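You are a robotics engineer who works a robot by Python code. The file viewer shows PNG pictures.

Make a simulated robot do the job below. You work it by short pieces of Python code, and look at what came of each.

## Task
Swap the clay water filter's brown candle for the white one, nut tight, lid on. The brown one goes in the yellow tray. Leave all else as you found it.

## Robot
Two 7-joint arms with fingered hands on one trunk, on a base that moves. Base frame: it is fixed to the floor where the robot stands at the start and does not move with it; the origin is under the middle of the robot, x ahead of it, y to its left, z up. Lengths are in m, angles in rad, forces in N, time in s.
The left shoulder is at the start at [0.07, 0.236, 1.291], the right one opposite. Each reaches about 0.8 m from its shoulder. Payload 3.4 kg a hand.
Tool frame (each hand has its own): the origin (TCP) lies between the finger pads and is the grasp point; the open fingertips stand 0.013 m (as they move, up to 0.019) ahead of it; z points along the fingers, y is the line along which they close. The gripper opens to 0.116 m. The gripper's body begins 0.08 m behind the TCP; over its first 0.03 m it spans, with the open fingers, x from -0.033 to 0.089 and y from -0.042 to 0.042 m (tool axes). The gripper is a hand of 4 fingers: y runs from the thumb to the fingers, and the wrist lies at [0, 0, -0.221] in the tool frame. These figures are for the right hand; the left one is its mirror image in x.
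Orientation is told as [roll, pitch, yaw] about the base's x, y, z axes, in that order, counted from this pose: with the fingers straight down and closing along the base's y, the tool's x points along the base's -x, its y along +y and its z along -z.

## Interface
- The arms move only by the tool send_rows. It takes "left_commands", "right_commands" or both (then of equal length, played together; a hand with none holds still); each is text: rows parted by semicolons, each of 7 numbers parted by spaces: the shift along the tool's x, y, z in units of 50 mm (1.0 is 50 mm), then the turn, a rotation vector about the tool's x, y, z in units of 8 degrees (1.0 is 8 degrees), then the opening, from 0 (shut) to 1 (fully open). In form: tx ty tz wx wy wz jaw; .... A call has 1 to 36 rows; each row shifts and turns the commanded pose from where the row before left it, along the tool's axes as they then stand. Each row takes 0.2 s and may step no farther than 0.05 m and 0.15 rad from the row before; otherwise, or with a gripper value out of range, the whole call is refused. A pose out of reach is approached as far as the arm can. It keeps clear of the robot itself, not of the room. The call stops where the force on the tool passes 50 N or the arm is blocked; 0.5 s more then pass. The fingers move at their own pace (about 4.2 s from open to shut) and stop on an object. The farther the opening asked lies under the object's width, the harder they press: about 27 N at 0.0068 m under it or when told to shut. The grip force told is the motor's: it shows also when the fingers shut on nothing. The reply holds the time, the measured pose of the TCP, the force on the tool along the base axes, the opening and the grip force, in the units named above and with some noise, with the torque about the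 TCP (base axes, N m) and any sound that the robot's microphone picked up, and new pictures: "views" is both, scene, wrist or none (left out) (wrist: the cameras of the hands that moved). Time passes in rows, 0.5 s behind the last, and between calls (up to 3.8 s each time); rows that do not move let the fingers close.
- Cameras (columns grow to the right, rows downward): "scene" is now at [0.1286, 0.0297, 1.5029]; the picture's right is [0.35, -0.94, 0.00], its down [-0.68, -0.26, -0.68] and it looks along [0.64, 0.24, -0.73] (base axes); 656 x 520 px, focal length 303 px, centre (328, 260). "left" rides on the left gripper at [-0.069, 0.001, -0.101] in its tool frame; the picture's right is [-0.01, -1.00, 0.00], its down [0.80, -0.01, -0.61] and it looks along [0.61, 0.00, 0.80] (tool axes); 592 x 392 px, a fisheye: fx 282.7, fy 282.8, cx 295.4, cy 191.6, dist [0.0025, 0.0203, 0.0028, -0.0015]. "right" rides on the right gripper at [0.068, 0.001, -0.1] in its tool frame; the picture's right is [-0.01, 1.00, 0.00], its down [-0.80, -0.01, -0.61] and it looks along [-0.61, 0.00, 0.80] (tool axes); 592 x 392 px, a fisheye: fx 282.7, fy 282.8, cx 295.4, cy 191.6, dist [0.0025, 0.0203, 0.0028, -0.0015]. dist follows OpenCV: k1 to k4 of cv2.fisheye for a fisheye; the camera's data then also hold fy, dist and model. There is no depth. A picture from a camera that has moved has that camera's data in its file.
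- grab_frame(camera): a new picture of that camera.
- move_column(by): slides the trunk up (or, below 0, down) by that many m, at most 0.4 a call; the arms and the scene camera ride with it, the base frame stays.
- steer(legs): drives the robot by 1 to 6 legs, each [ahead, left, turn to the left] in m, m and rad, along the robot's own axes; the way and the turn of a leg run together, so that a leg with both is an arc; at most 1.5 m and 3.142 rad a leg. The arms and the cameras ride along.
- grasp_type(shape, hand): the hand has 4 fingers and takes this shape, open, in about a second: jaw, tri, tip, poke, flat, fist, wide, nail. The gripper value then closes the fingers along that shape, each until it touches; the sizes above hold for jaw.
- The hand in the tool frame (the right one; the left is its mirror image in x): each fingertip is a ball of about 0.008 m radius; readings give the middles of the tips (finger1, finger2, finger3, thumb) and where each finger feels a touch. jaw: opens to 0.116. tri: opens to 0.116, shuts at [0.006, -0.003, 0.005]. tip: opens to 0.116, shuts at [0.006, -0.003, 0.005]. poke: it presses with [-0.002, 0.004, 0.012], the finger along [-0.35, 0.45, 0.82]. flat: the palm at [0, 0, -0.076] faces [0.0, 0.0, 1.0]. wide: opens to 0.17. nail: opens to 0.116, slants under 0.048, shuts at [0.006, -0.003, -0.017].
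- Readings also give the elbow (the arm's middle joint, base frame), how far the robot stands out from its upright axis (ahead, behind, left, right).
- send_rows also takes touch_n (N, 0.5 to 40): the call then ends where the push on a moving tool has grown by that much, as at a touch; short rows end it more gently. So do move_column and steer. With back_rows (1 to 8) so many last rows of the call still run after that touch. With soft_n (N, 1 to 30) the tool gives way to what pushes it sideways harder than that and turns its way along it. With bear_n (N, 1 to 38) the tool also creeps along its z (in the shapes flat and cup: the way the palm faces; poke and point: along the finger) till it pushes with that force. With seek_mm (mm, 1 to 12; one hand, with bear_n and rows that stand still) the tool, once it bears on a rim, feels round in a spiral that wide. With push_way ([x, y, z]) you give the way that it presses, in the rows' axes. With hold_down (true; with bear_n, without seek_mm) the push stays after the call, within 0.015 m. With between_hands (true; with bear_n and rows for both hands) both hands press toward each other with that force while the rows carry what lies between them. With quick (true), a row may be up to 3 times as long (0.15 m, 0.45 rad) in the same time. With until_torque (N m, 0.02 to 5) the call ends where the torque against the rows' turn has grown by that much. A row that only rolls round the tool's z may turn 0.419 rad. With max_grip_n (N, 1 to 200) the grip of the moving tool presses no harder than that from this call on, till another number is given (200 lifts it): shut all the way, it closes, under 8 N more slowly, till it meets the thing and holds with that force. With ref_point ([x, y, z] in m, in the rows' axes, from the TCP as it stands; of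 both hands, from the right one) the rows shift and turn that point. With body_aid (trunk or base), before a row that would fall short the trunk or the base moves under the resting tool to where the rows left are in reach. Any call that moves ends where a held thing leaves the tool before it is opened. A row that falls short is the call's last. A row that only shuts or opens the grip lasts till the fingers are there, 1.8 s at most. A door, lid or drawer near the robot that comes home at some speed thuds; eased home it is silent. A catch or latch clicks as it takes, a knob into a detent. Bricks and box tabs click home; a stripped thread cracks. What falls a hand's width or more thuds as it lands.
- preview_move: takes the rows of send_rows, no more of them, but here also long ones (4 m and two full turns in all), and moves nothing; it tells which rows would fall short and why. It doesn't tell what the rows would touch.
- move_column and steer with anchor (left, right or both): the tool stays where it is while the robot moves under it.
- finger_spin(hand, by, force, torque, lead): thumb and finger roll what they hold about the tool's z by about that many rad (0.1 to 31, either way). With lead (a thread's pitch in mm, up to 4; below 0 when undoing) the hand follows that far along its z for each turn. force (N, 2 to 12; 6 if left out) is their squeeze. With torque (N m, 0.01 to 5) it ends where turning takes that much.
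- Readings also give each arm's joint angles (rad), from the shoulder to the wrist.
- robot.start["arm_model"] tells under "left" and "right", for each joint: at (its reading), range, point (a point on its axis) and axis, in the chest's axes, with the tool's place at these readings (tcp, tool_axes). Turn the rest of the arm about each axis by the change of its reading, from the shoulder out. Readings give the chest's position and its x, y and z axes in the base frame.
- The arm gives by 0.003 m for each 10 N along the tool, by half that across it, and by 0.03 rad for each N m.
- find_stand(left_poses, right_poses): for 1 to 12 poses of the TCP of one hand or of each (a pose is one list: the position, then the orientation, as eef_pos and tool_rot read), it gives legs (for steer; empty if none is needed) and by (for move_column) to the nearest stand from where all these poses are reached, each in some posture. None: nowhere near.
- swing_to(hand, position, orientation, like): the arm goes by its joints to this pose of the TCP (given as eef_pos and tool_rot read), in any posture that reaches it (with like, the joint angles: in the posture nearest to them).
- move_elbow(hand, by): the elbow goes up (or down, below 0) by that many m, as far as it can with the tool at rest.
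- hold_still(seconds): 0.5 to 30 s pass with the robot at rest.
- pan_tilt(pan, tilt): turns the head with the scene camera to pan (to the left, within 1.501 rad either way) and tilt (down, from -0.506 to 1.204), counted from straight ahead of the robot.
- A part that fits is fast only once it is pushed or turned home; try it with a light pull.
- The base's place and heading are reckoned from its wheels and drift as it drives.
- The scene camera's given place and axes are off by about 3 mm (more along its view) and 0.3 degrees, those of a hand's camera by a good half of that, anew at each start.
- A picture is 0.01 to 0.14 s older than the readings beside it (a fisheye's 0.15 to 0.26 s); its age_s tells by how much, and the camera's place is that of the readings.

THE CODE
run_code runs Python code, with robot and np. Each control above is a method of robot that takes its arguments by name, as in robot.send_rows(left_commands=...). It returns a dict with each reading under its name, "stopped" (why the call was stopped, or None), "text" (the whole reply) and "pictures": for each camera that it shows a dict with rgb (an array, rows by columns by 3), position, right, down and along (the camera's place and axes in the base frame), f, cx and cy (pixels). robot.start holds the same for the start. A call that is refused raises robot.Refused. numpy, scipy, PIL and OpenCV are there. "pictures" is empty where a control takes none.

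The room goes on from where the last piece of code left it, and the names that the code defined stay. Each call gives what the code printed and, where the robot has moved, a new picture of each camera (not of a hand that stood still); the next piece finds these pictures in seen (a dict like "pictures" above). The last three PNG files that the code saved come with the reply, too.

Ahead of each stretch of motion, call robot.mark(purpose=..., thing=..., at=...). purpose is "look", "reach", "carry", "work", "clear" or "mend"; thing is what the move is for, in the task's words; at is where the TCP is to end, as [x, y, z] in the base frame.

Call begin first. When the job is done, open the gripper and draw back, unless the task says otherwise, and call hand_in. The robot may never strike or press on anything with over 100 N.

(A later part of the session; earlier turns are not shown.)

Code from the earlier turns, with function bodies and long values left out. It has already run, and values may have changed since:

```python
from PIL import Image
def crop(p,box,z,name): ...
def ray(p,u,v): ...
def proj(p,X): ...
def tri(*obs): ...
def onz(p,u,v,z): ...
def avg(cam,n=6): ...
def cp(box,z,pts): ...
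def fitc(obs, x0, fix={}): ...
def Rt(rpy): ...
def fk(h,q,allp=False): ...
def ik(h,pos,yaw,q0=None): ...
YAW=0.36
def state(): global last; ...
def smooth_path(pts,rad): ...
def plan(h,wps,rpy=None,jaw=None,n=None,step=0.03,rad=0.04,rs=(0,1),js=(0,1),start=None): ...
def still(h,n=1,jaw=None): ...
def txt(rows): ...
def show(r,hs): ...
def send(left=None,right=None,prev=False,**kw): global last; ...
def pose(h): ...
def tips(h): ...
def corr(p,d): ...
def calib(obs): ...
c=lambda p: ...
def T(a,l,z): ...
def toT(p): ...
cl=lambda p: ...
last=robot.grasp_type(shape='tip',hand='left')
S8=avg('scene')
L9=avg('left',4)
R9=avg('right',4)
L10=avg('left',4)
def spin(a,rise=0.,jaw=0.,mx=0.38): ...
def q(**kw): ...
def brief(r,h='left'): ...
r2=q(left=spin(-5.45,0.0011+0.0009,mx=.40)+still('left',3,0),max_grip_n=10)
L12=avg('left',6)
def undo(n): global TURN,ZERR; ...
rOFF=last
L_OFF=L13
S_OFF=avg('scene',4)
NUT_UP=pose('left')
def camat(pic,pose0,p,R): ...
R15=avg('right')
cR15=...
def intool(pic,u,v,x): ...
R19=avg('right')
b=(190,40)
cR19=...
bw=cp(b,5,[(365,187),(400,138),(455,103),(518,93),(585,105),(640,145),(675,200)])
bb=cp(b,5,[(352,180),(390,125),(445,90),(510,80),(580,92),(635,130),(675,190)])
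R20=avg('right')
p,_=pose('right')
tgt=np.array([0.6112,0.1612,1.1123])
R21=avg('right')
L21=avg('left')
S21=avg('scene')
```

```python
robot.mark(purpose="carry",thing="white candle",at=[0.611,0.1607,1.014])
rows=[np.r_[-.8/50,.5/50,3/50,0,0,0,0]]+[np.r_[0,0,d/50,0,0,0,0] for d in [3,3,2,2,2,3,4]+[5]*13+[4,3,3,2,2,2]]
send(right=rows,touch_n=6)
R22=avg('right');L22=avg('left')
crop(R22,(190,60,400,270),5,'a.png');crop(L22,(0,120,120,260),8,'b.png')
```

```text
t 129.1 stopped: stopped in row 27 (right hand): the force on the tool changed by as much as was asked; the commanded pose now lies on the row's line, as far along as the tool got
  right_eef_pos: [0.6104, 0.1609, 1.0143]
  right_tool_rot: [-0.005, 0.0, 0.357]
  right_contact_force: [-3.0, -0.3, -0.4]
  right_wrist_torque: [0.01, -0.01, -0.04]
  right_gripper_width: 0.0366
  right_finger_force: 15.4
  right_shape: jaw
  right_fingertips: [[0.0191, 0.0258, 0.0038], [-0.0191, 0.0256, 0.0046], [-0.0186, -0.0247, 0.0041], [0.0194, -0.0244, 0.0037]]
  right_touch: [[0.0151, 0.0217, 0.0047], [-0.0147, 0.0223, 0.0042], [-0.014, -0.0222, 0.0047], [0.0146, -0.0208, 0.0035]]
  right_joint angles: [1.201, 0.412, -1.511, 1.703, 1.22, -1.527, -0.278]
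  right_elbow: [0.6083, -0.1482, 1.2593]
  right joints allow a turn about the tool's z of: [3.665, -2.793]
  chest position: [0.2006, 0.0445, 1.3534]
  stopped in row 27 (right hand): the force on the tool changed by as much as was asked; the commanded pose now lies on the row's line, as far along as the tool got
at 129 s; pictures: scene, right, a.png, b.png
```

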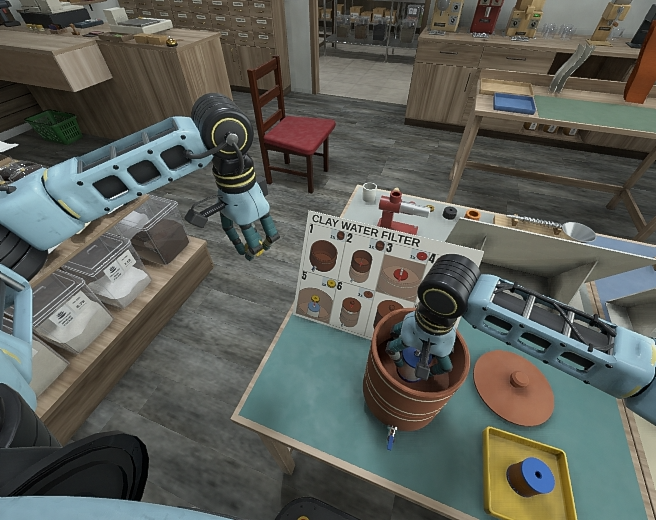

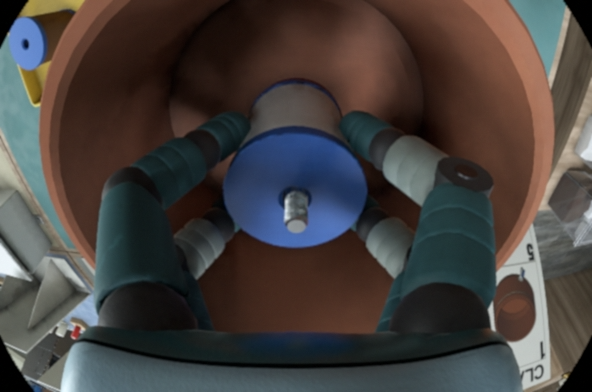

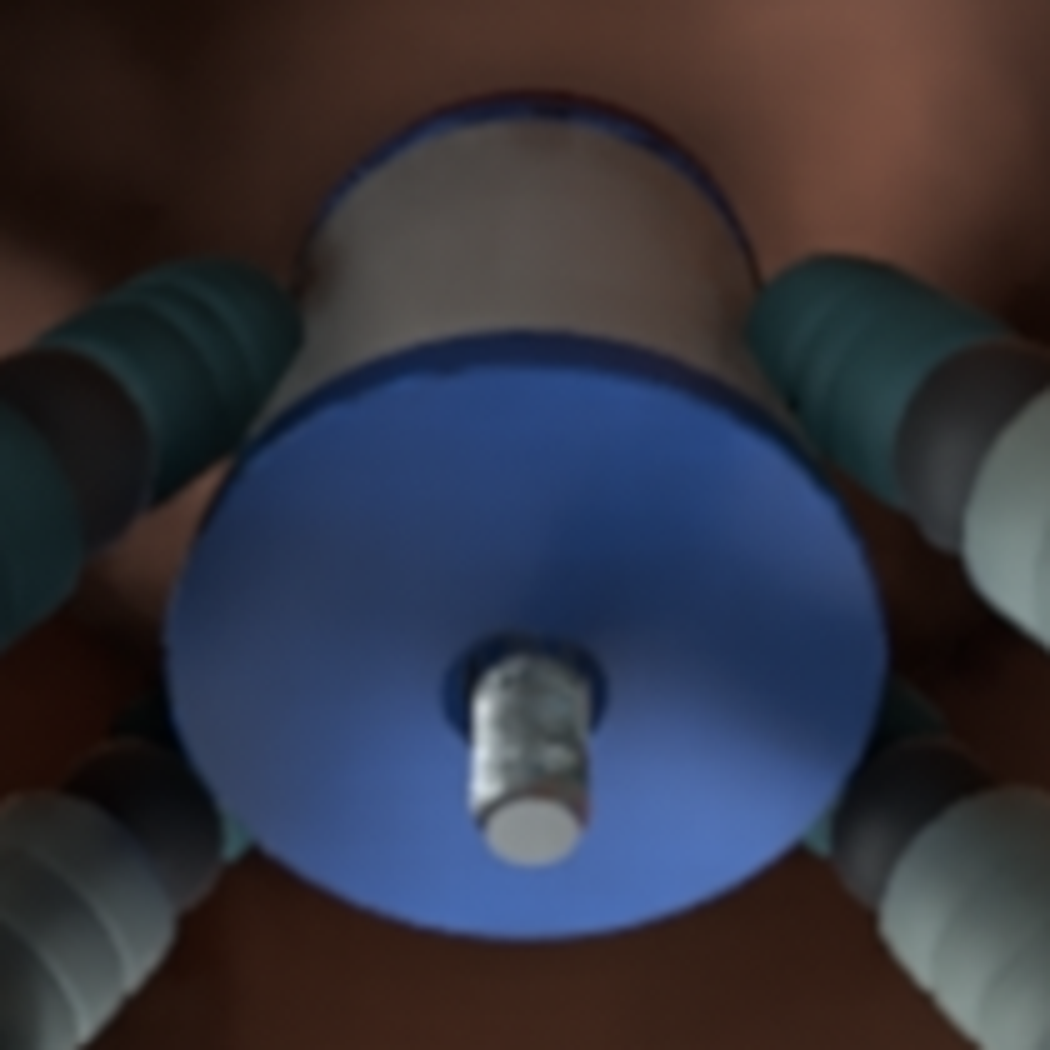

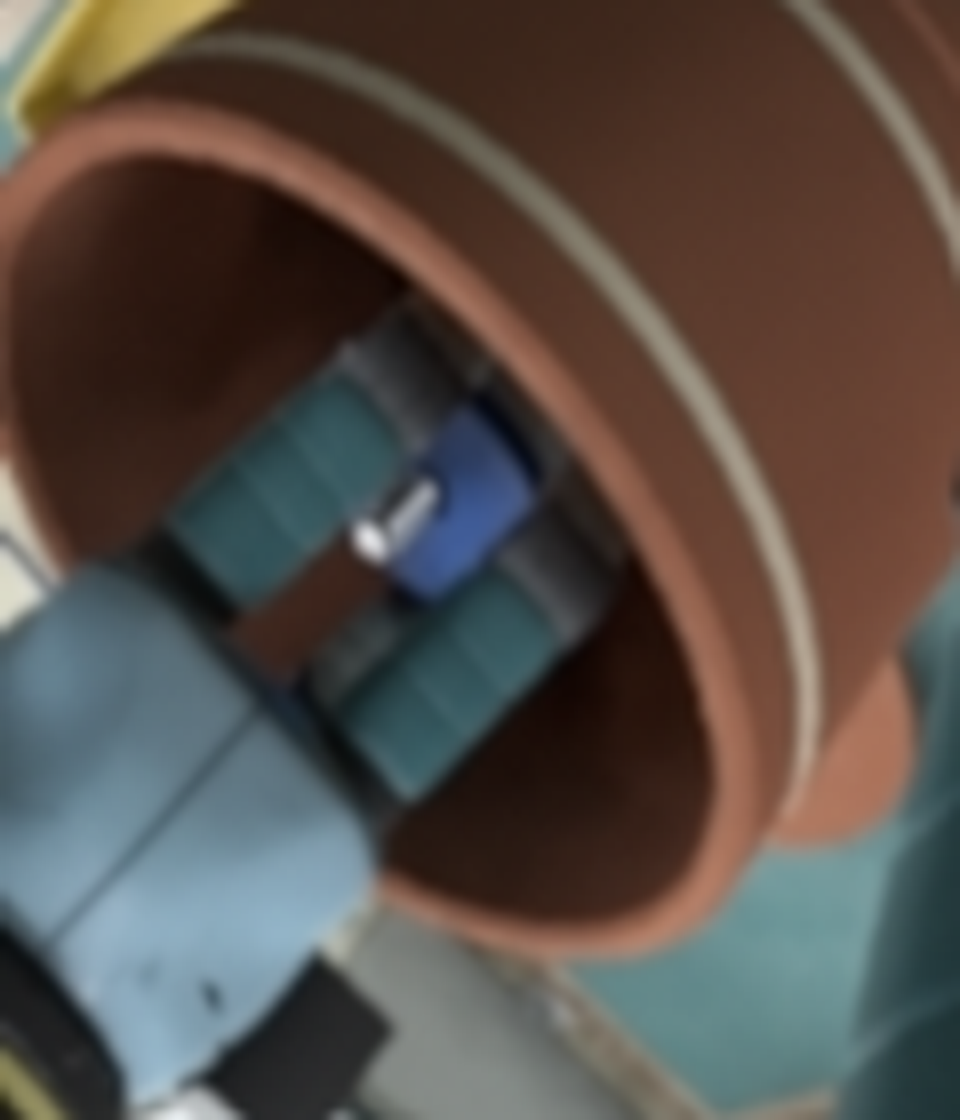

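```python
robot.mark(purpose="clear",thing="white candle",at=T(.64,-.30,1.10).tolist())
r_=q(right=still('right',1,.5));brief(r_,'right')
p,_=pose('right');tgt=NUT_UP[0].copy()
rr=plan('right',[[p[0],p[1],1.115],T(.64,-.30,1.10)],[0,0,YAW],jaw=.4,n=13,rad=.04,js=(.5,1))
ll=still('left',5)+plan('left',[tgt+[0,0,.05],tgt],[-0.001,-0.004,-2.873],n=14,rad=.04)
robot.mark(purpose="carry",thing="nut",at=tgt.tolist())
send(left=ll,right=rr)
L23=avg('left',6);R23=avg('right',4);r23=last
crop(L23,(190,60,400,250),5,'a.png');crop(R23,(502,60,592,190),8,'b.png')
```

```text
130.2 None [0.6129, 0.1611, 1.0142] [-0.003, 0.0, 0.357] F [-1.2, -0.17, 0.3] T [0.0, 0.01, 0.01] y [0.0374, 0.0364, -0.0366, -0.0361] g 0.0 q7 -0.278 []
t 135.6 stopped: None
  left_eef_pos: [0.6111, 0.1634, 1.075]
  left_tool_rot: [-0.003, -0.004, -2.875]
  left_contact_force: [0.3, -0.5, 0.3]
  left_wrist_torque: [0.03, 0.04, 0.01]
  left_gripper_width: 0.0109
  left_finger_force: 10.3
  left_shape: tip
  left_fingertips: [[-0.0191, 0.0118, 0.0023], [0.0195, 0.0118, 0.0041], [0.0194, -0.0108, 0.0033], [-0.0197, -0.0081, 0.0028]]
  left_touch: [[-0.0138, 0.0085, 0.0032], [0.0147, 0.0109, 0.0028], [0.0142, -0.0079, 0.0047], [-0.0155, -0.0068, 0.0023]]
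  left_joint angles: [1.262, 0.182, -1.405, 1.574, -1.876, 1.679, 2.829]
  left_elbow: [0.4201, 0.4021, 1.274]
  right_eef_pos: [0.7057, -0.0523, 1.0991]
  right_tool_rot: [0.007, -0.003, 0.367]
  right_contact_force: [0.6, -0.1, 0.0]
  right_wrist_torque: [0.02, 0.0, -0.01]
  right_gripper_width: 0.0466
  right_finger_force: 0.1
  right_shape: jaw
  right_fingertips: [[0.0194, 0.0316, 0.0043], [-0.0191, 0.0318, 0.0051], [-0.0188, -0.0311, 0.0049], [0.0186, -0.0309, 0.0063]]
  right_joint angles: [1.25, 1.126, -1.297, 1.969, 1.435, -1.599, -0.754]
  right_elbow: [0.5596, -0.325, 1.3138]
  left joints allow a turn about the tool's z of: [5.76, -0.175]
  right joints allow a turn about the tool's z of: [3.665, -2.094]
  chest position: [0.2027, 0.0421, 1.352]
at 136 s; pictures: scene, right, left, a.png, b.png
```

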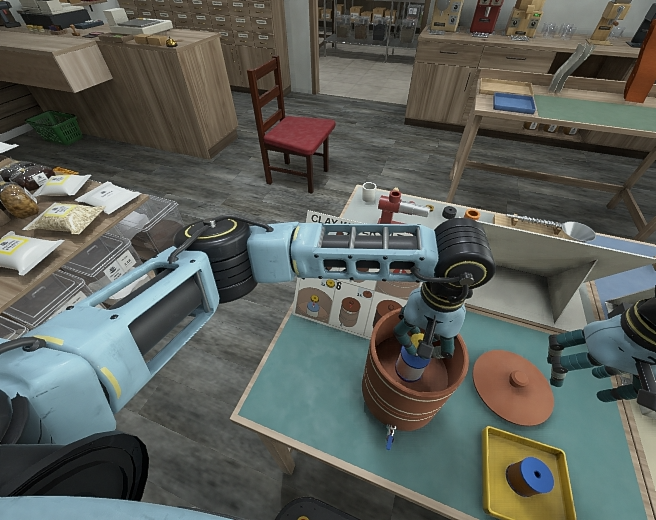

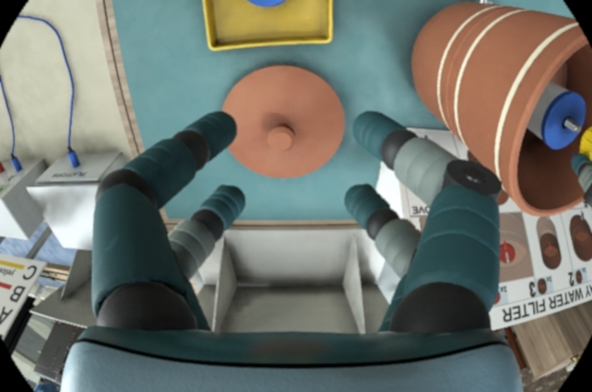

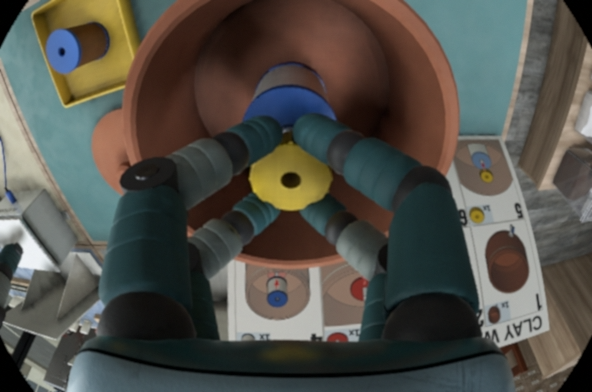

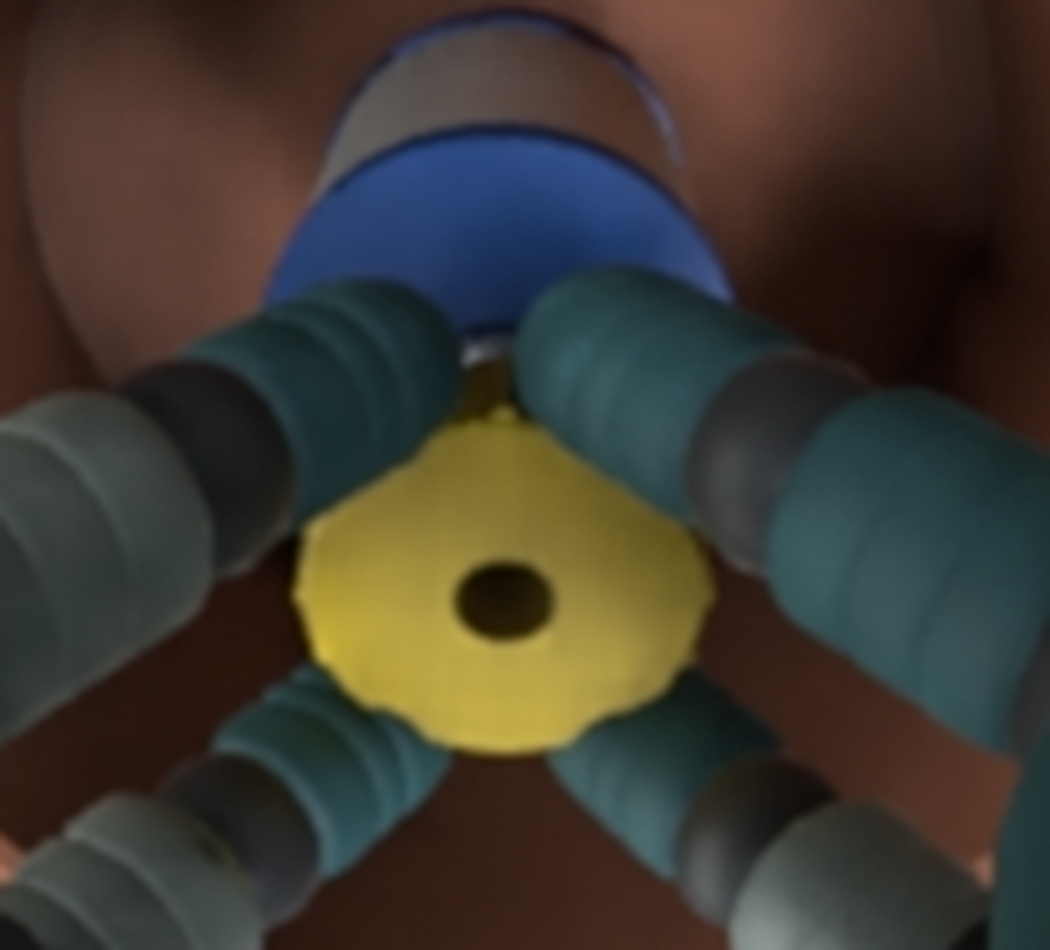

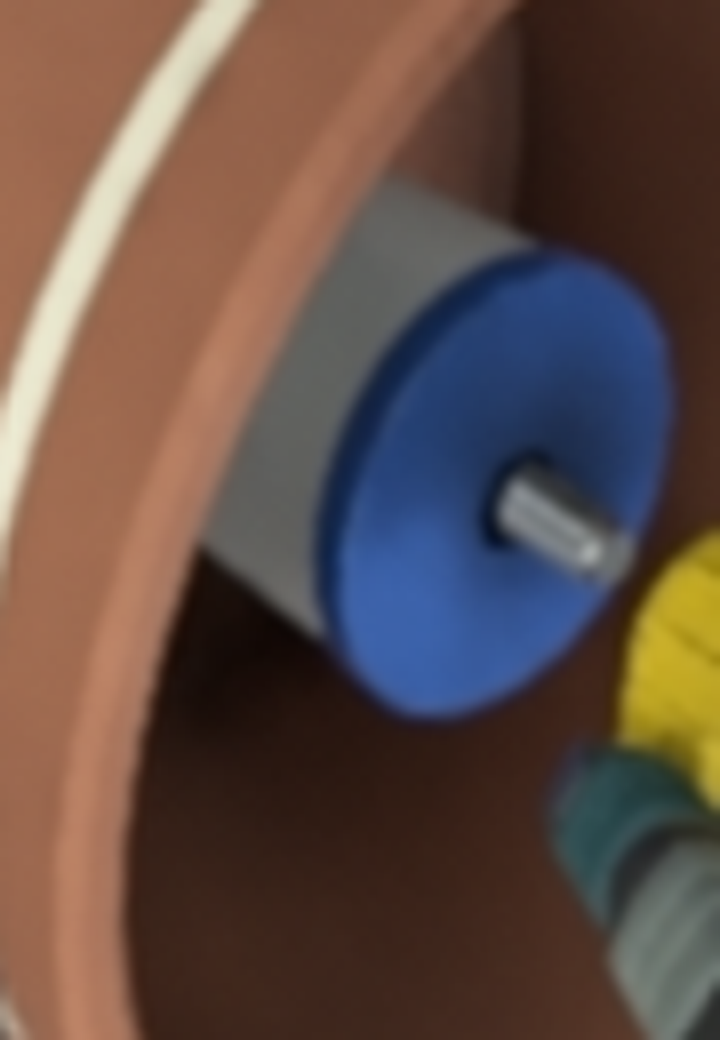

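```python
from scipy.ndimage import map_coordinates,gaussian_filter
def edgefit(pic,c0,angs,w=0.005,feat=lambda im:im[...,0]-im[...,1],sign=-1,fix={}):
    F=gaussian_filter(feat(pic['rgb'].astype(float)),.7);pts=[]
    for a in angs:
        rr_=np.linspace(c0[3]-w,c0[3]+w,81);X=np.c_[c0[0]+rr_*np.cos(a),c0[1]+rr_*np.sin(a),np.full(81,c0[2])];uv=proj(pic,X)
        if uv.min()<2 or uv[:,0].max()>589 or uv[:,1].max()>389:continue
        g=sign*np.gradient(map_coordinates(F,[uv[:,1],uv[:,0]],order=3));k=g.argmax()
        if 3<k<77 and g[k]>0.5:pts.append(uv[k])
    for it in range(4):
        a,_=fitc([(pic,pts)],c0,fix);res=np.array([np.hypot(*(onz(pic,*k,a[2])[:2]-a[:2]))-a[3] for k in pts])
        pts=[k for k,e in zip(pts,res) if abs(e)<max(.0004,1.8*res.std())]
    return a,len(pts),res.std()
for n,pic,rd in [('off',L_OFF,rOFF),('L12',L12,r2),('now',L23,r23)]:
    p=np.array(rd['left_eef_pos']);R=Rt(rd['left_tool_rot'])
    a,k,e=edgefit(cl(pic),[.6107,.162,1.054,.087],np.radians(np.arange(0,360,2)),fix={2:1.054})
    a2,k2,e2=edgefit(cl(pic),[.6107,.162,1.026,.028],np.radians(np.arange(140,260,2)),w=.004,feat=lambda im:im[...,2]-im[...,0],fix={2:1.026,3:.028})
    nut=onz(cl(pic),*cp((190,60),5,[(504,601)])[0],p[2]+.0015)
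    print(n,p,'rim',a,k,round(e,5),'cand',a2,k2,'nut',nut,'| rim-nut',(a[:2]-nut[:2])*1000,(a2[:2]-nut[:2])*1000)
```

```text
off [0.6096 0.161  1.0546] rim [0.6153 0.1589 1.054  0.0878] 49 0.00019 cand [0.6143 0.1589 1.026  0.028 ] 33 nut [0.6136 0.1584 1.0561] | rim-nut [1.7583 0.5314] [0.7473 0.5622]
L12 [0.6116 0.1618 1.0483] rim [0.6151 0.1589 1.054  0.0885] 59 0.00016 cand [0.6137 0.1586 1.026  0.028 ] 29 nut [0.6134 0.1581 1.0498] | rim-nut [1.7003 0.7939] [0.277  0.5318]
now [0.6111 0.1634 1.075 ] rim [0.6136 0.1609 1.054  0.0875] 72 0.00016 cand [0.6146 0.1607 1.026  0.028 ] 32 nut [0.6118 0.1614 1.0765] | rim-nut [ 1.8374 -0.5229] [ 2.8796 -0.7194]
at 136 s; pictures: none, as the robot has not moved
```

```python
p,R=pose('left');d=R.T@T(-.0007,-.0013,-.003)
robot.mark(purpose="carry",thing="nut",at=[.6108,.162,1.054])
dn=R.T@np.array([0,0,-.001])
rows=[np.r_[d/.05,0,0,0,0]]+[np.r_[dn*k/.05,0,0,0,0] for k in (4,3,2,2,1.5,1.5,1.5,1.5,1.5,1.5,1,1,1,1,1,1)]
r_=q(left=rows,touch_n=3);brief(r_)
L24=avg('left',6);R24=avg('right',4)
crop(L24,(190,60,400,250),5,'a.png');crop(R24,(502,60,592,190),8,'b.png')
```

```text
139.0 stopped in row 15 (left hand): the force on the tool changed by as much as was asked; the commanded pose now lies on the row's line, as far along as the tool got [0.6101, 0.1608, 1.0504] [-0.003, -0.002, -2.875] F [2.2, -1.4, 0.1] T [0.01, -0.05, 0.02] y [0.0118, 0.0134, -0.0108, -0.0081] g 9.8 q7 2.824 ["stopped in row 15 (left hand): the force on the tool changed by as much as was asked; the commanded pose now lies on the row's line, as far along as the tool got"]
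at 139 s; pictures: scene, left, a.png, b.png
```

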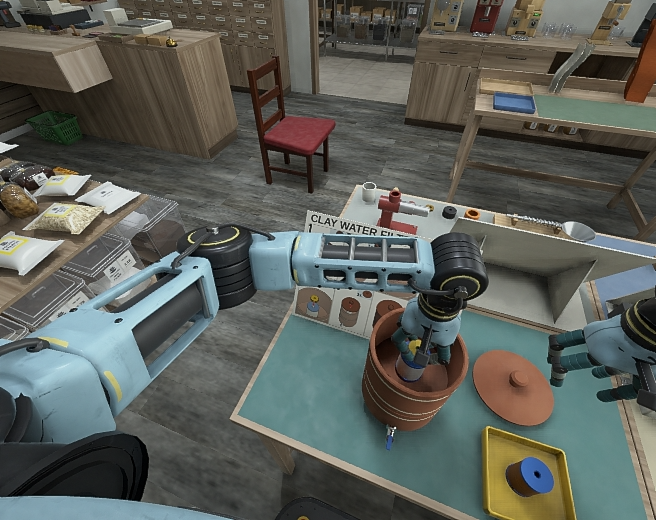

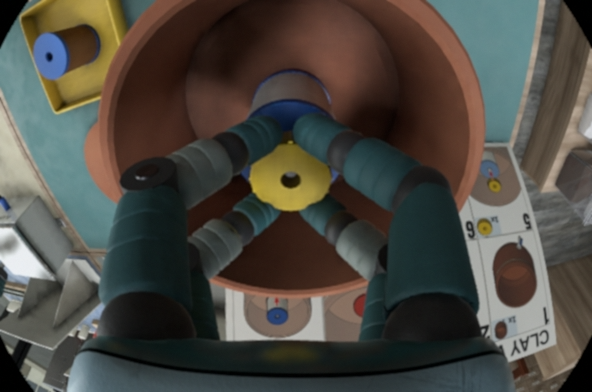

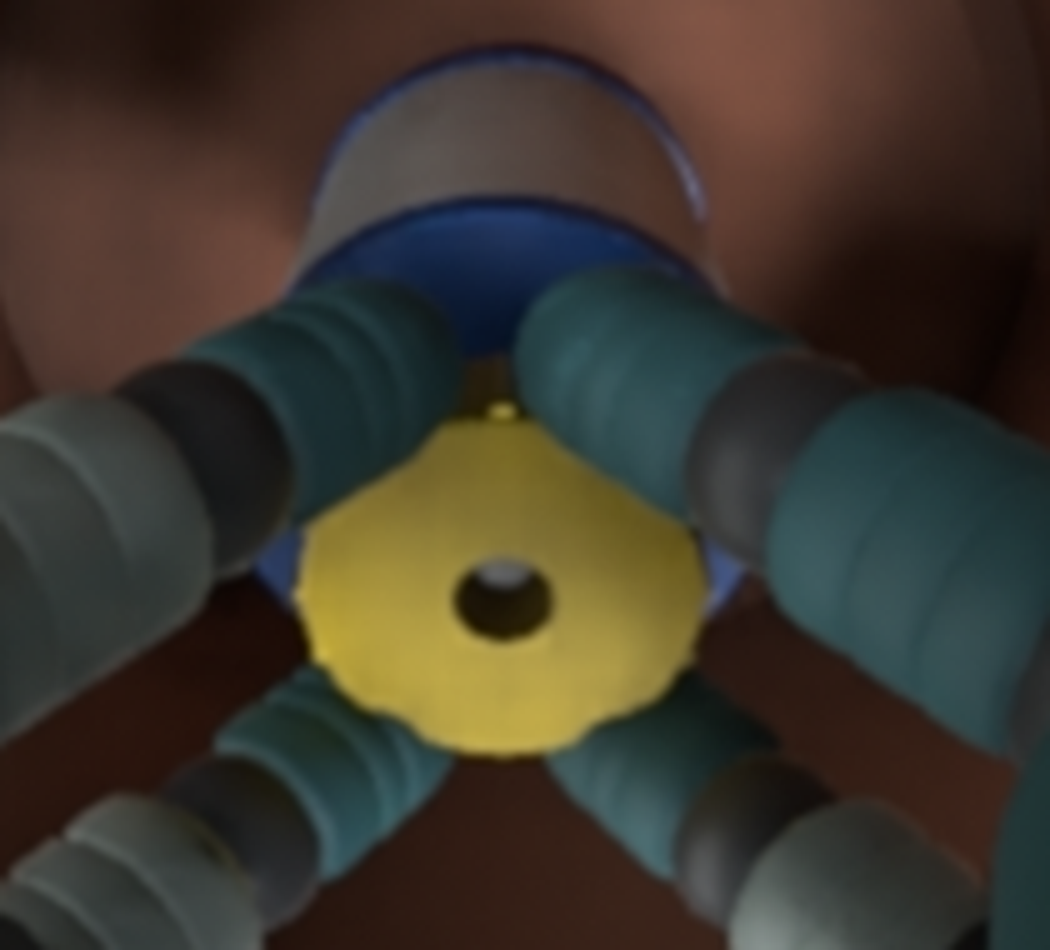

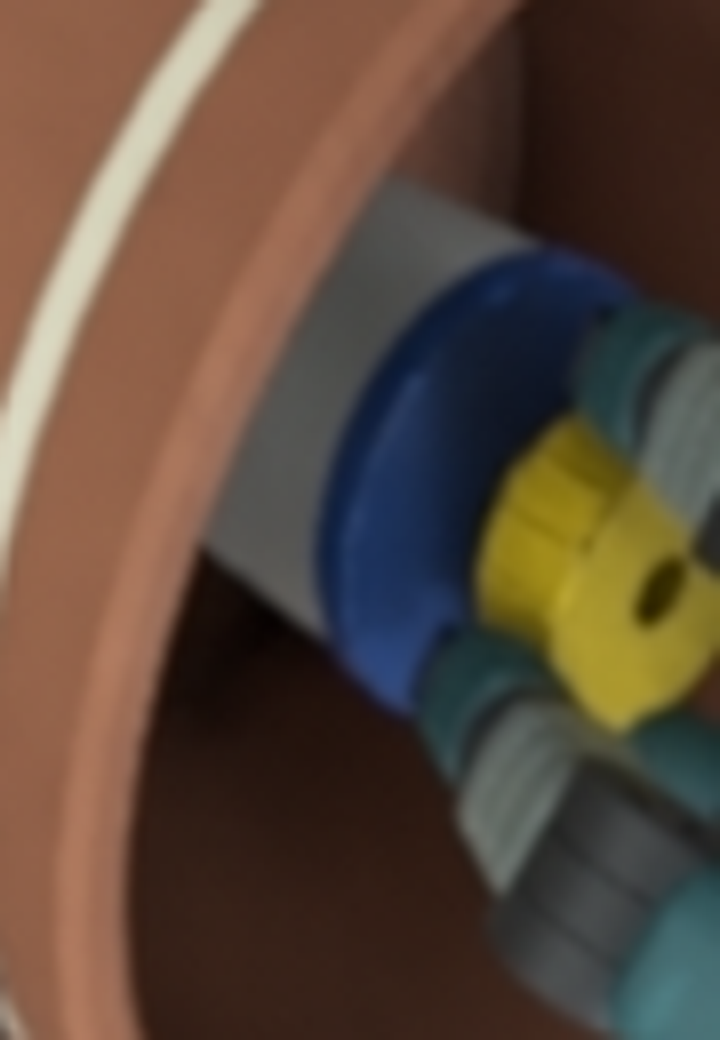

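```python
robot.mark(purpose="work",thing="nut",at=[.6108,.162,1.0455])
r_=q(left=spin(5.45,-0.0011,mx=.36)+still('left',2,0),bear_n=3,until_torque=0.2,max_grip_n=10);brief(r_);ON=5.45
L25=avg('left',6);R25=avg('right',4)
crop(L25,(190,60,400,250),5,'a.png');crop(R25,(502,60,592,190),8,'b.png')
```

```text
143.1 None [0.6104, 0.1612, 1.0492] [-0.011, 0.0, -2.042] F [2.35, -0.27, 2.69] T [0.02, -0.01, 0.01] y [0.0118, 0.0134, -0.0108, -0.0081] g 10.0 q7 -2.585 []
at 143 s; pictures: scene, left, a.png, b.png
```

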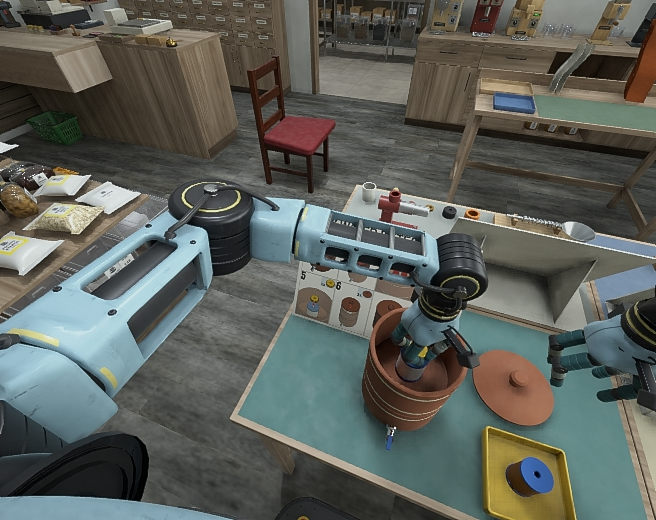

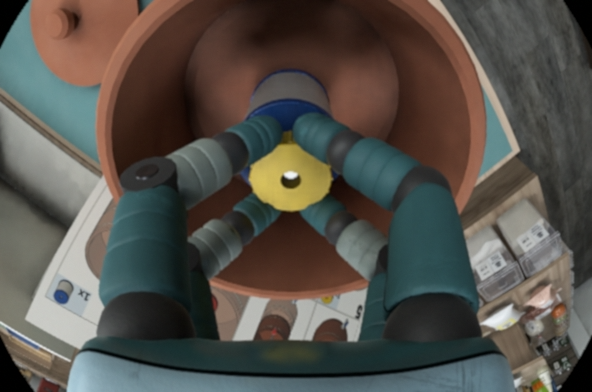

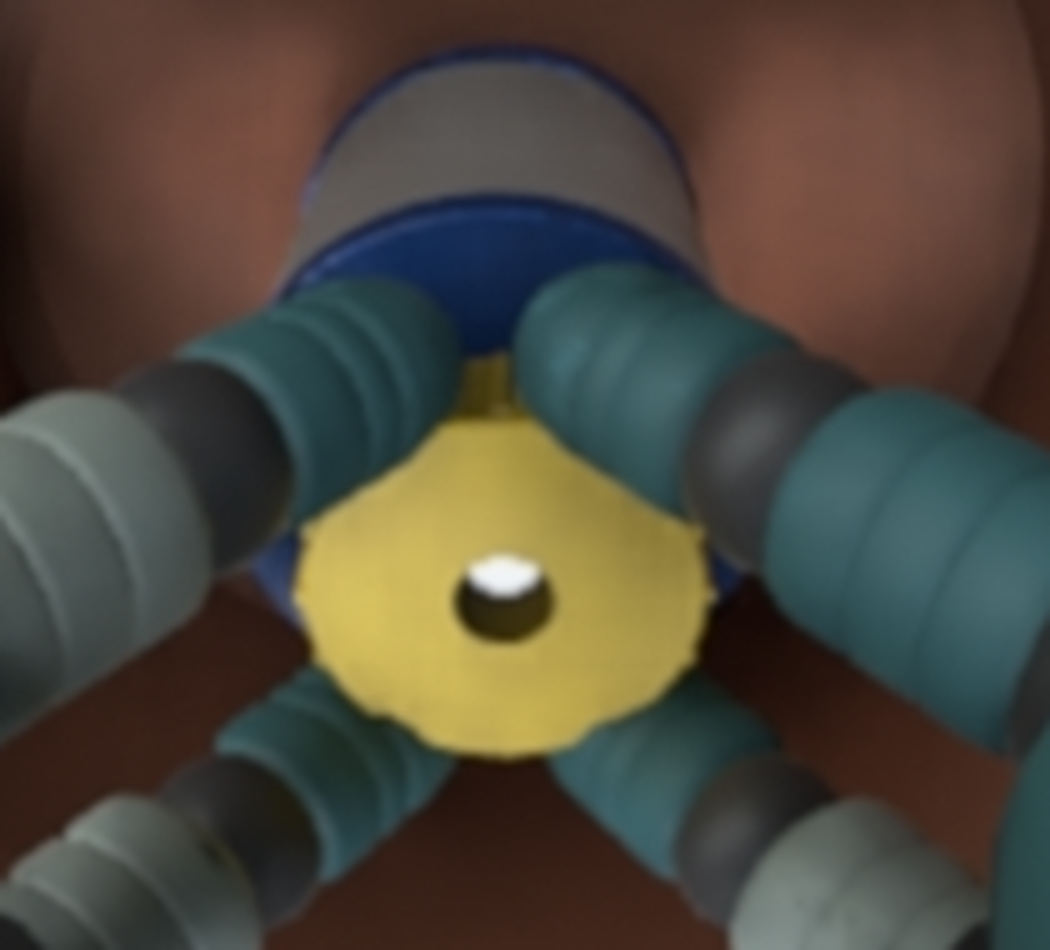

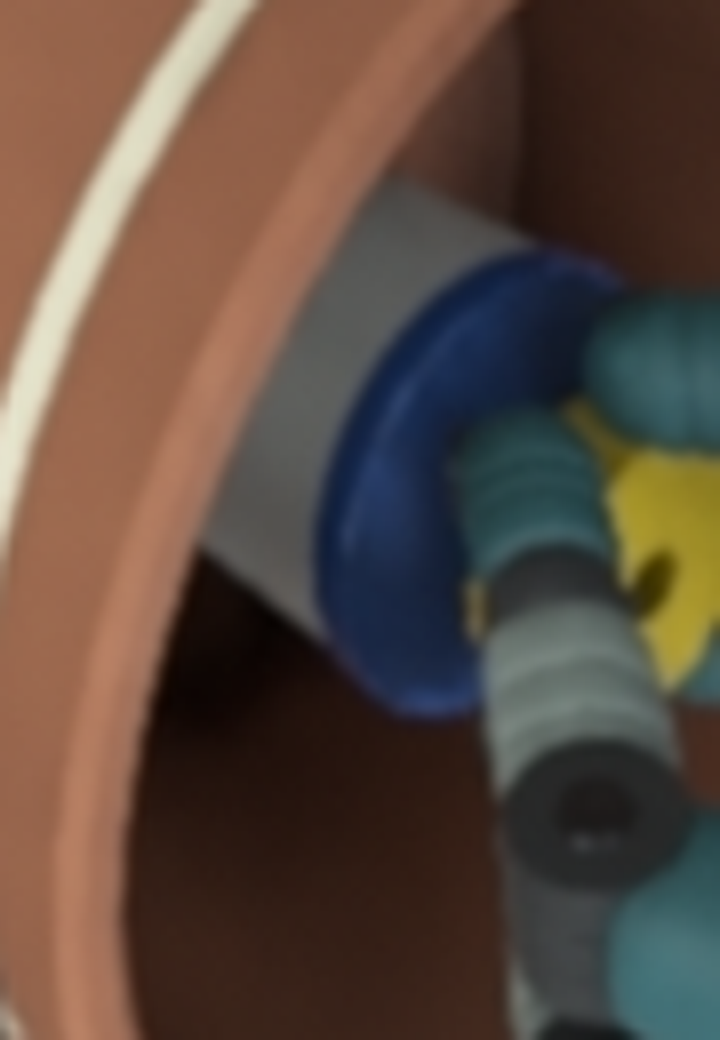

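```python
def regrip(back,dxy=(0,0),dz=0.,grip=10):
    p,R=pose('left');d=R.T@np.array([dxy[0],dxy[1],0])/.05
    rows=spin(-back,dz,.23,mx=.40);rows[0][:3]+=d
    r1=q(left=still('left',1,.23)+rows+still('left',2,0),max_grip_n=grip);brief(r1)
    return r1['stopped'] is None and min(abs(t[1]) for t in r1['left_fingertips'])>0.0075
for i in range(2):
    if not regrip(5.45,(0.0005,0) if i==0 else (0,0),0.0007 if i==0 else 0):break
    r_=q(left=spin(5.45,-0.0011,mx=.40)+still('left',2,0),until_torque=0.15);brief(r_);ON+=5.45
    if r_['stopped']:break
L25=avg('left',6);R25=avg('right',4)
crop(L25,(190,60,400,250),5,'a.png');crop(R25,(502,60,592,190),8,'b.png')
```

```text
150.0 None [0.6101, 0.1626, 1.049] [-0.006, -0.006, -2.876] F [0.41, 0.28, 0.26] T [0.03, -0.01, -0.01] y [0.0127, 0.0142, -0.0116, -0.0097] g 8.4 q7 2.824 []
154.1 None [0.6096, 0.1621, 1.0473] [-0.007, 0.001, -2.045] F [-1.16, -2.26, 0.16] T [-0.02, 0.04, 0.03] y [0.0114, 0.0118, -0.0111, -0.0097] g 9.9 q7 -2.588 []
159.7 None [0.61, 0.1626, 1.0478] [-0.006, -0.008, -2.877] F [-0.79, -0.26, 0.27] T [-0.01, -0.02, 0.02] y [0.0135, 0.0129, -0.012, -0.012] g 7.2 q7 2.82 []
163.8 None [0.6102, 0.1612, 1.047] [-0.007, 0.002, -2.043] F [0.88, 0.6, -0.25] T [-0.07, 0.02, 0.04] y [0.0125, 0.0123, -0.012, -0.0108] g 6.8 q7 -2.585 []
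at 164 s; pictures: scene, a.png, b.png
```

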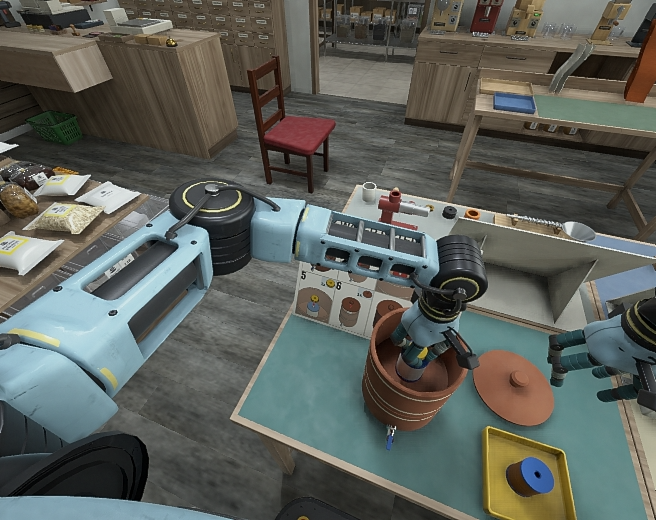

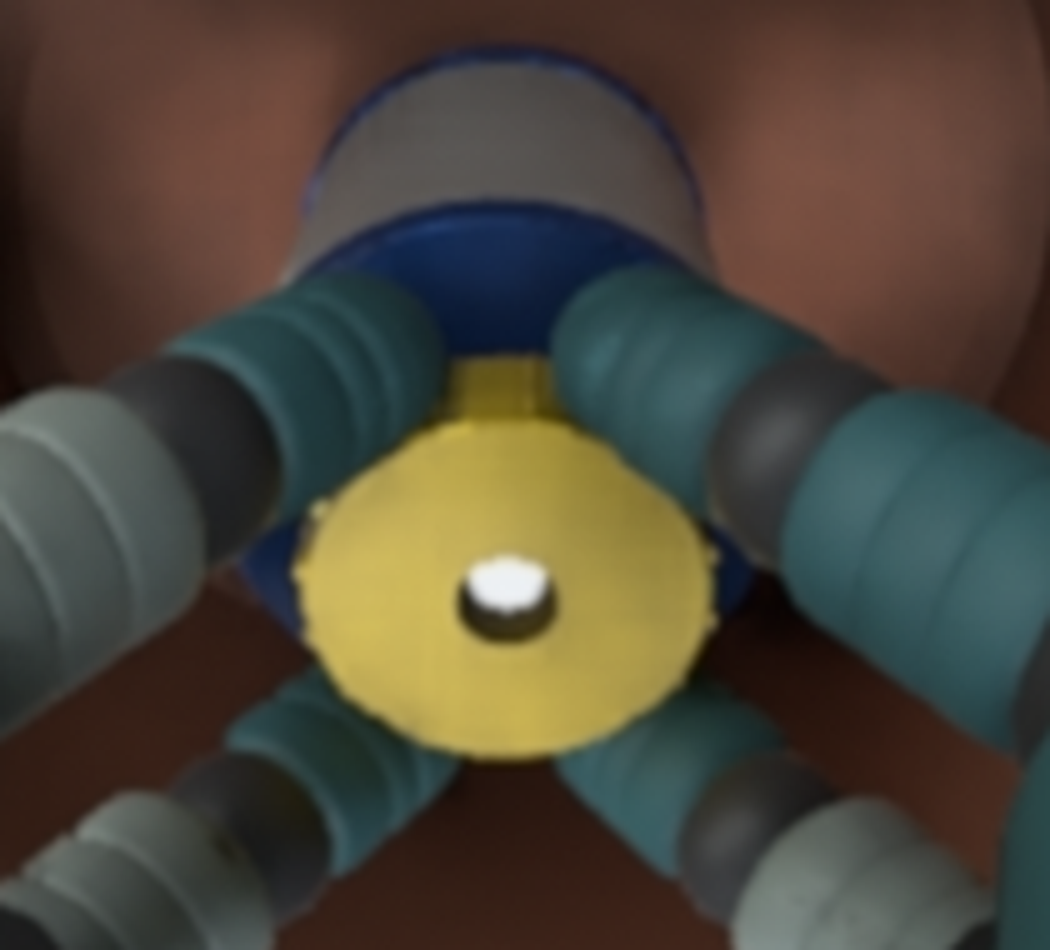

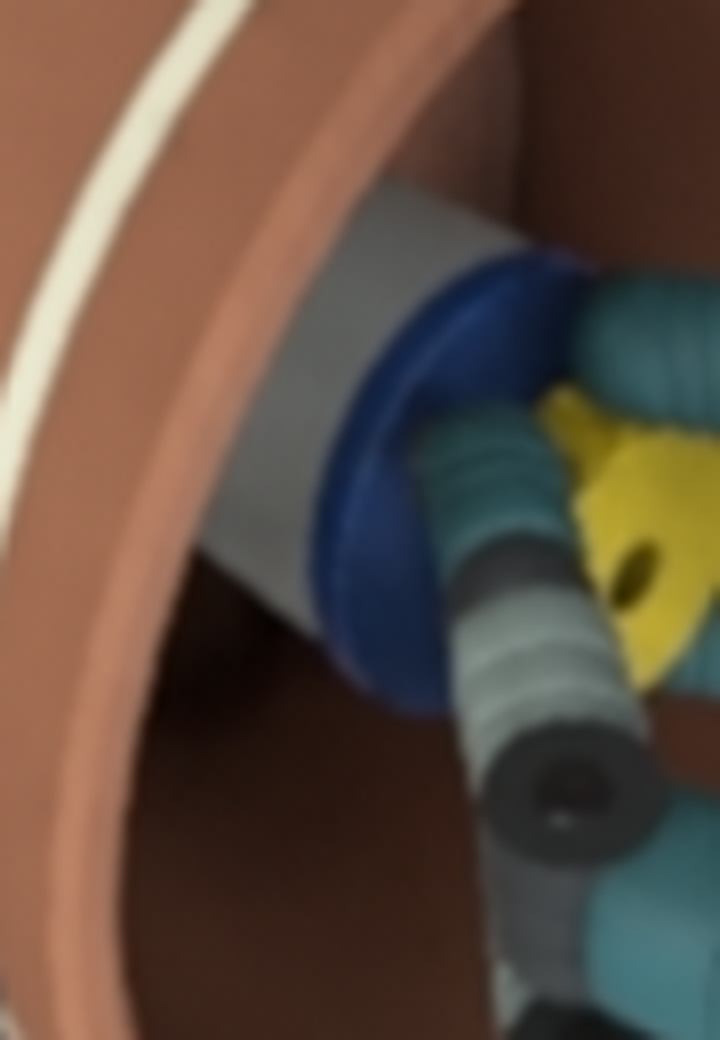

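```python
for i in range(2):
    if not regrip(5.45,grip=10 if i==0 else 16):break
    y0=last['left_joint angles'][6]
    r_=q(left=spin(5.45,-0.0011,mx=.36 if i==0 else .19)+still('left',2,0),until_torque=0.15);brief(r_)
    if r_['stopped']:break
    ON+=5.45
L26=avg('left',6);R26=avg('right',4)
crop(L26,(190,60,400,250),5,'a.png');crop(R26,(502,60,592,190),8,'b.png')
```

```text
169.8 None [0.6104, 0.1609, 1.0466] [-0.007, -0.006, -2.878] F [0.65, -0.45, -0.35] T [-0.03, -0.04, 0.03] y [0.0122, 0.0123, -0.012, -0.0119] g 10.3 q7 2.824 []
173.8 None [0.6118, 0.1607, 1.0453] [-0.006, 0.006, -2.041] F [1.57, -1.19, 0.14] T [0.0, -0.02, 0.06] y [0.0122, 0.0123, -0.012, -0.0119] g 10.0 q7 -2.58 []
179.9 None [0.6093, 0.1607, 1.0464] [-0.008, -0.007, -2.882] F [0.16, -3.08, 0.12] T [-0.04, 0.01, -0.01] y [0.0087, 0.0118, -0.0132, -0.0096] g 16.2 q7 2.822 []
185.8 stopped in row 27 (left hand): the torque grew by the amount asked; the commanded pose is now the measured one [0.61, 0.1631, 1.0457] [-0.001, 0.001, -1.253] F [0.9, 0.3, 0.4] T [-0.03, -0.05, -0.13] y [0.0087, 0.0102, -0.0114, -0.0087] g 15.5 q7 -1.794 ['stopped in row 27 (left hand): the torque grew by the amount asked; the commanded pose is now the measured one']
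at 186 s; pictures: scene, left, a.png, b.png
```

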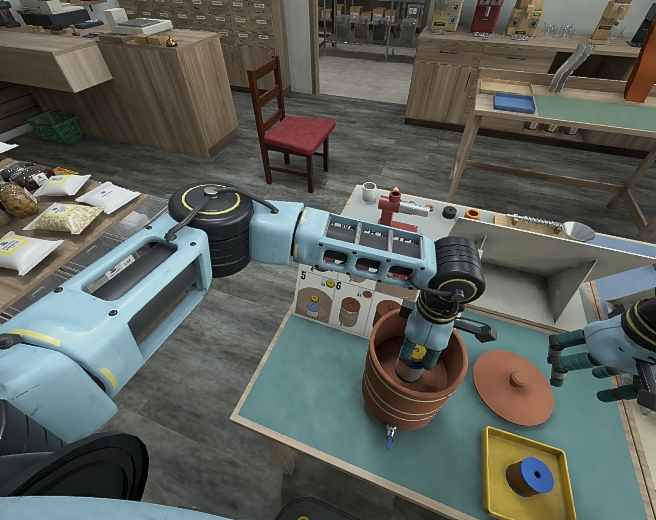

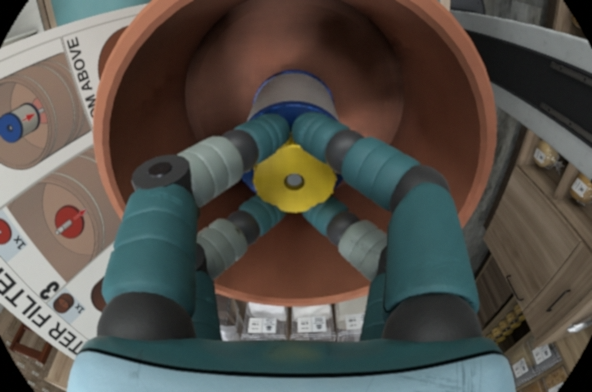

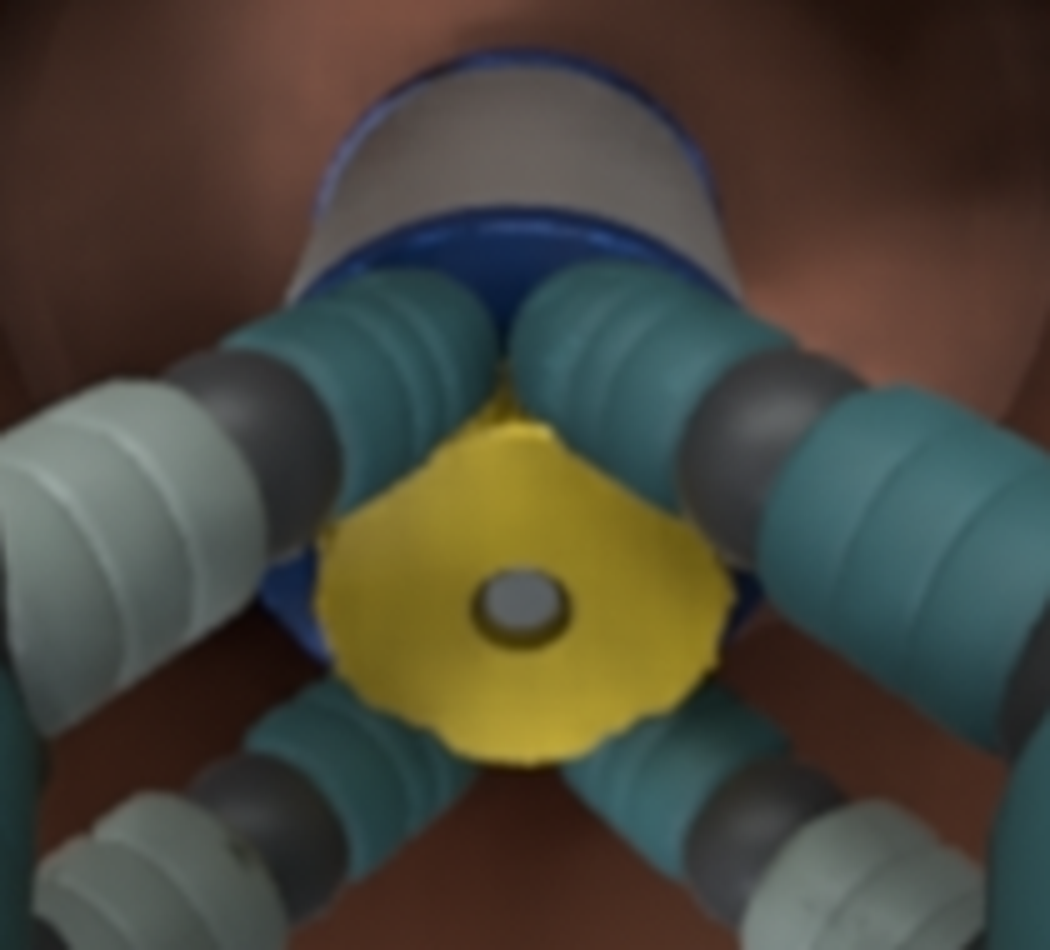

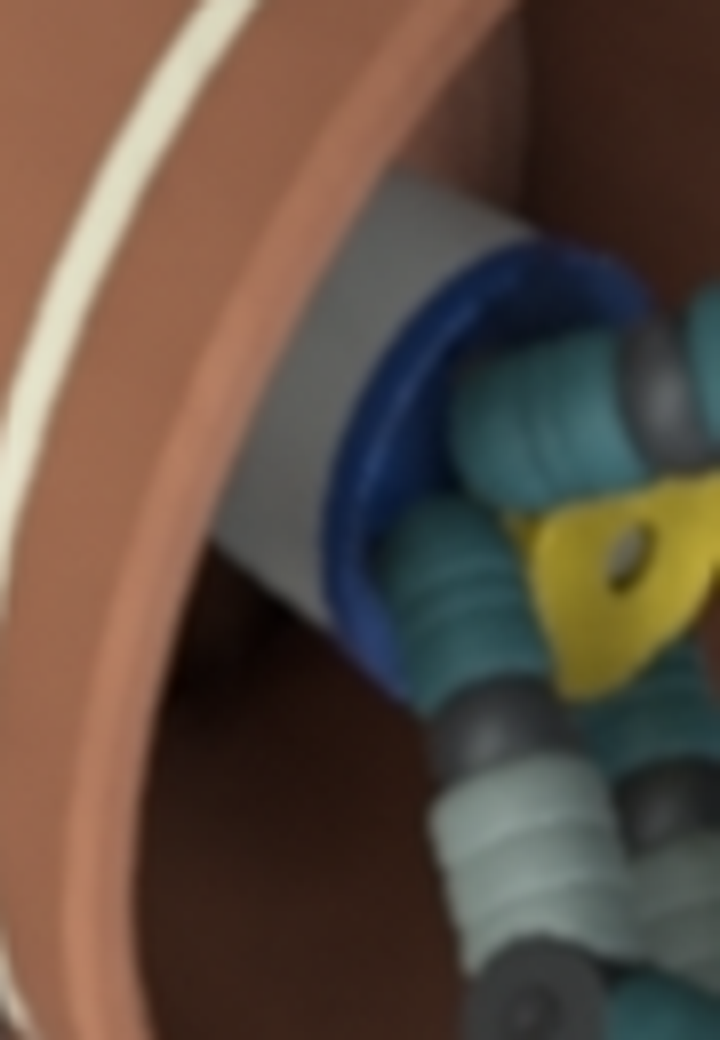

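```python
print(last['text'])
S26=avg('scene',8)
def side(pics,box,z,name):
    ims=[Image.fromarray(p['rgb']).crop(box) for p in pics];ims=[i.resize((int(i.width*z),int(i.height*z)),Image.LANCZOS) for i in ims]
    o=Image.new('RGB',(sum(i.width for i in ims),ims[0].height))
    for k,i in enumerate(ims):o.paste(i,(k*i.width,0))
    o.save(name)
side([S8,S_OFF,S26],(358,385,418,455),8,'a.png')
side([L9,L10,L26],(273,161,313,201),12,'b.png')
side([R9,R25,R26],(400,0,592,220),2.6,'c.png')
```

```text
t: 185.8
left_eef_pos: [0.61, 0.1631, 1.0457]
left_tool_rot: [-0.001, 0.001, -1.253]
left_contact_force: [0.9, 0.3, 0.4]
left_wrist_torque: [-0.03, -0.05, -0.13]
left_gripper_width: 0.0076
left_finger_force: 15.5
left_shape: tip
left_fingertips: [[-0.0194, 0.0087, 0.0047], [0.0192, 0.0102, 0.0027], [0.0186, -0.0114, 0.0034], [-0.0202, -0.0087, 0.004]]
left_touch: [[-0.0147, 0.0059, 0.0051], [0.0143, 0.0082, 0.0028], [0.0153, -0.009, 0.0039], [-0.0154, -0.0063, 0.0031]]
left_joint angles: [1.454, 0.18, -1.7, 1.555, -1.686, 1.421, -1.794]
left_elbow: [0.4297, 0.4028, 1.3182]
right_eef_pos: [0.7059, -0.0535, 1.098]
right_tool_rot: [0.007, -0.003, 0.367]
right_contact_force: [0.4, 0.3, -0.6]
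right_wrist_torque: [-0.03, 0.03, 0.01]
right_gripper_width: 0.0466
right_finger_force: 0.2
right_shape: jaw
right_fingertips: [[0.0194, 0.0316, 0.0043], [-0.0191, 0.0318, 0.0051], [-0.0188, -0.0311, 0.0049], [0.0186, -0.0309, 0.0063]]
right_joint angles: [1.25, 1.126, -1.297, 1.97, 1.435, -1.6, -0.752]
right_elbow: [0.5612, -0.3237, 1.3164]
left joints allow a turn about the tool's z of: [1.222, -4.887]
trunk travel left (down, up): [-0.859, 0.081]
robot x, y, heading: [0.1991, 0.0415, 0.36]
stands out: [0.489, 0.263, 0.314, 0.542]
chest position: [0.2038, 0.0421, 1.3525]
chest axes: [[0.9354, 0.3535, -0.0032], [-0.3535, 0.9354, 0.0014], [0.0035, -0.0001, 1.0]]
head pan, tilt: [0.358, 0.815]
stopped in row 27 (left hand): the torque grew by the amount asked; the commanded pose is now the measured one
at 186 s; pictures: a.png, b.png, c.png
```

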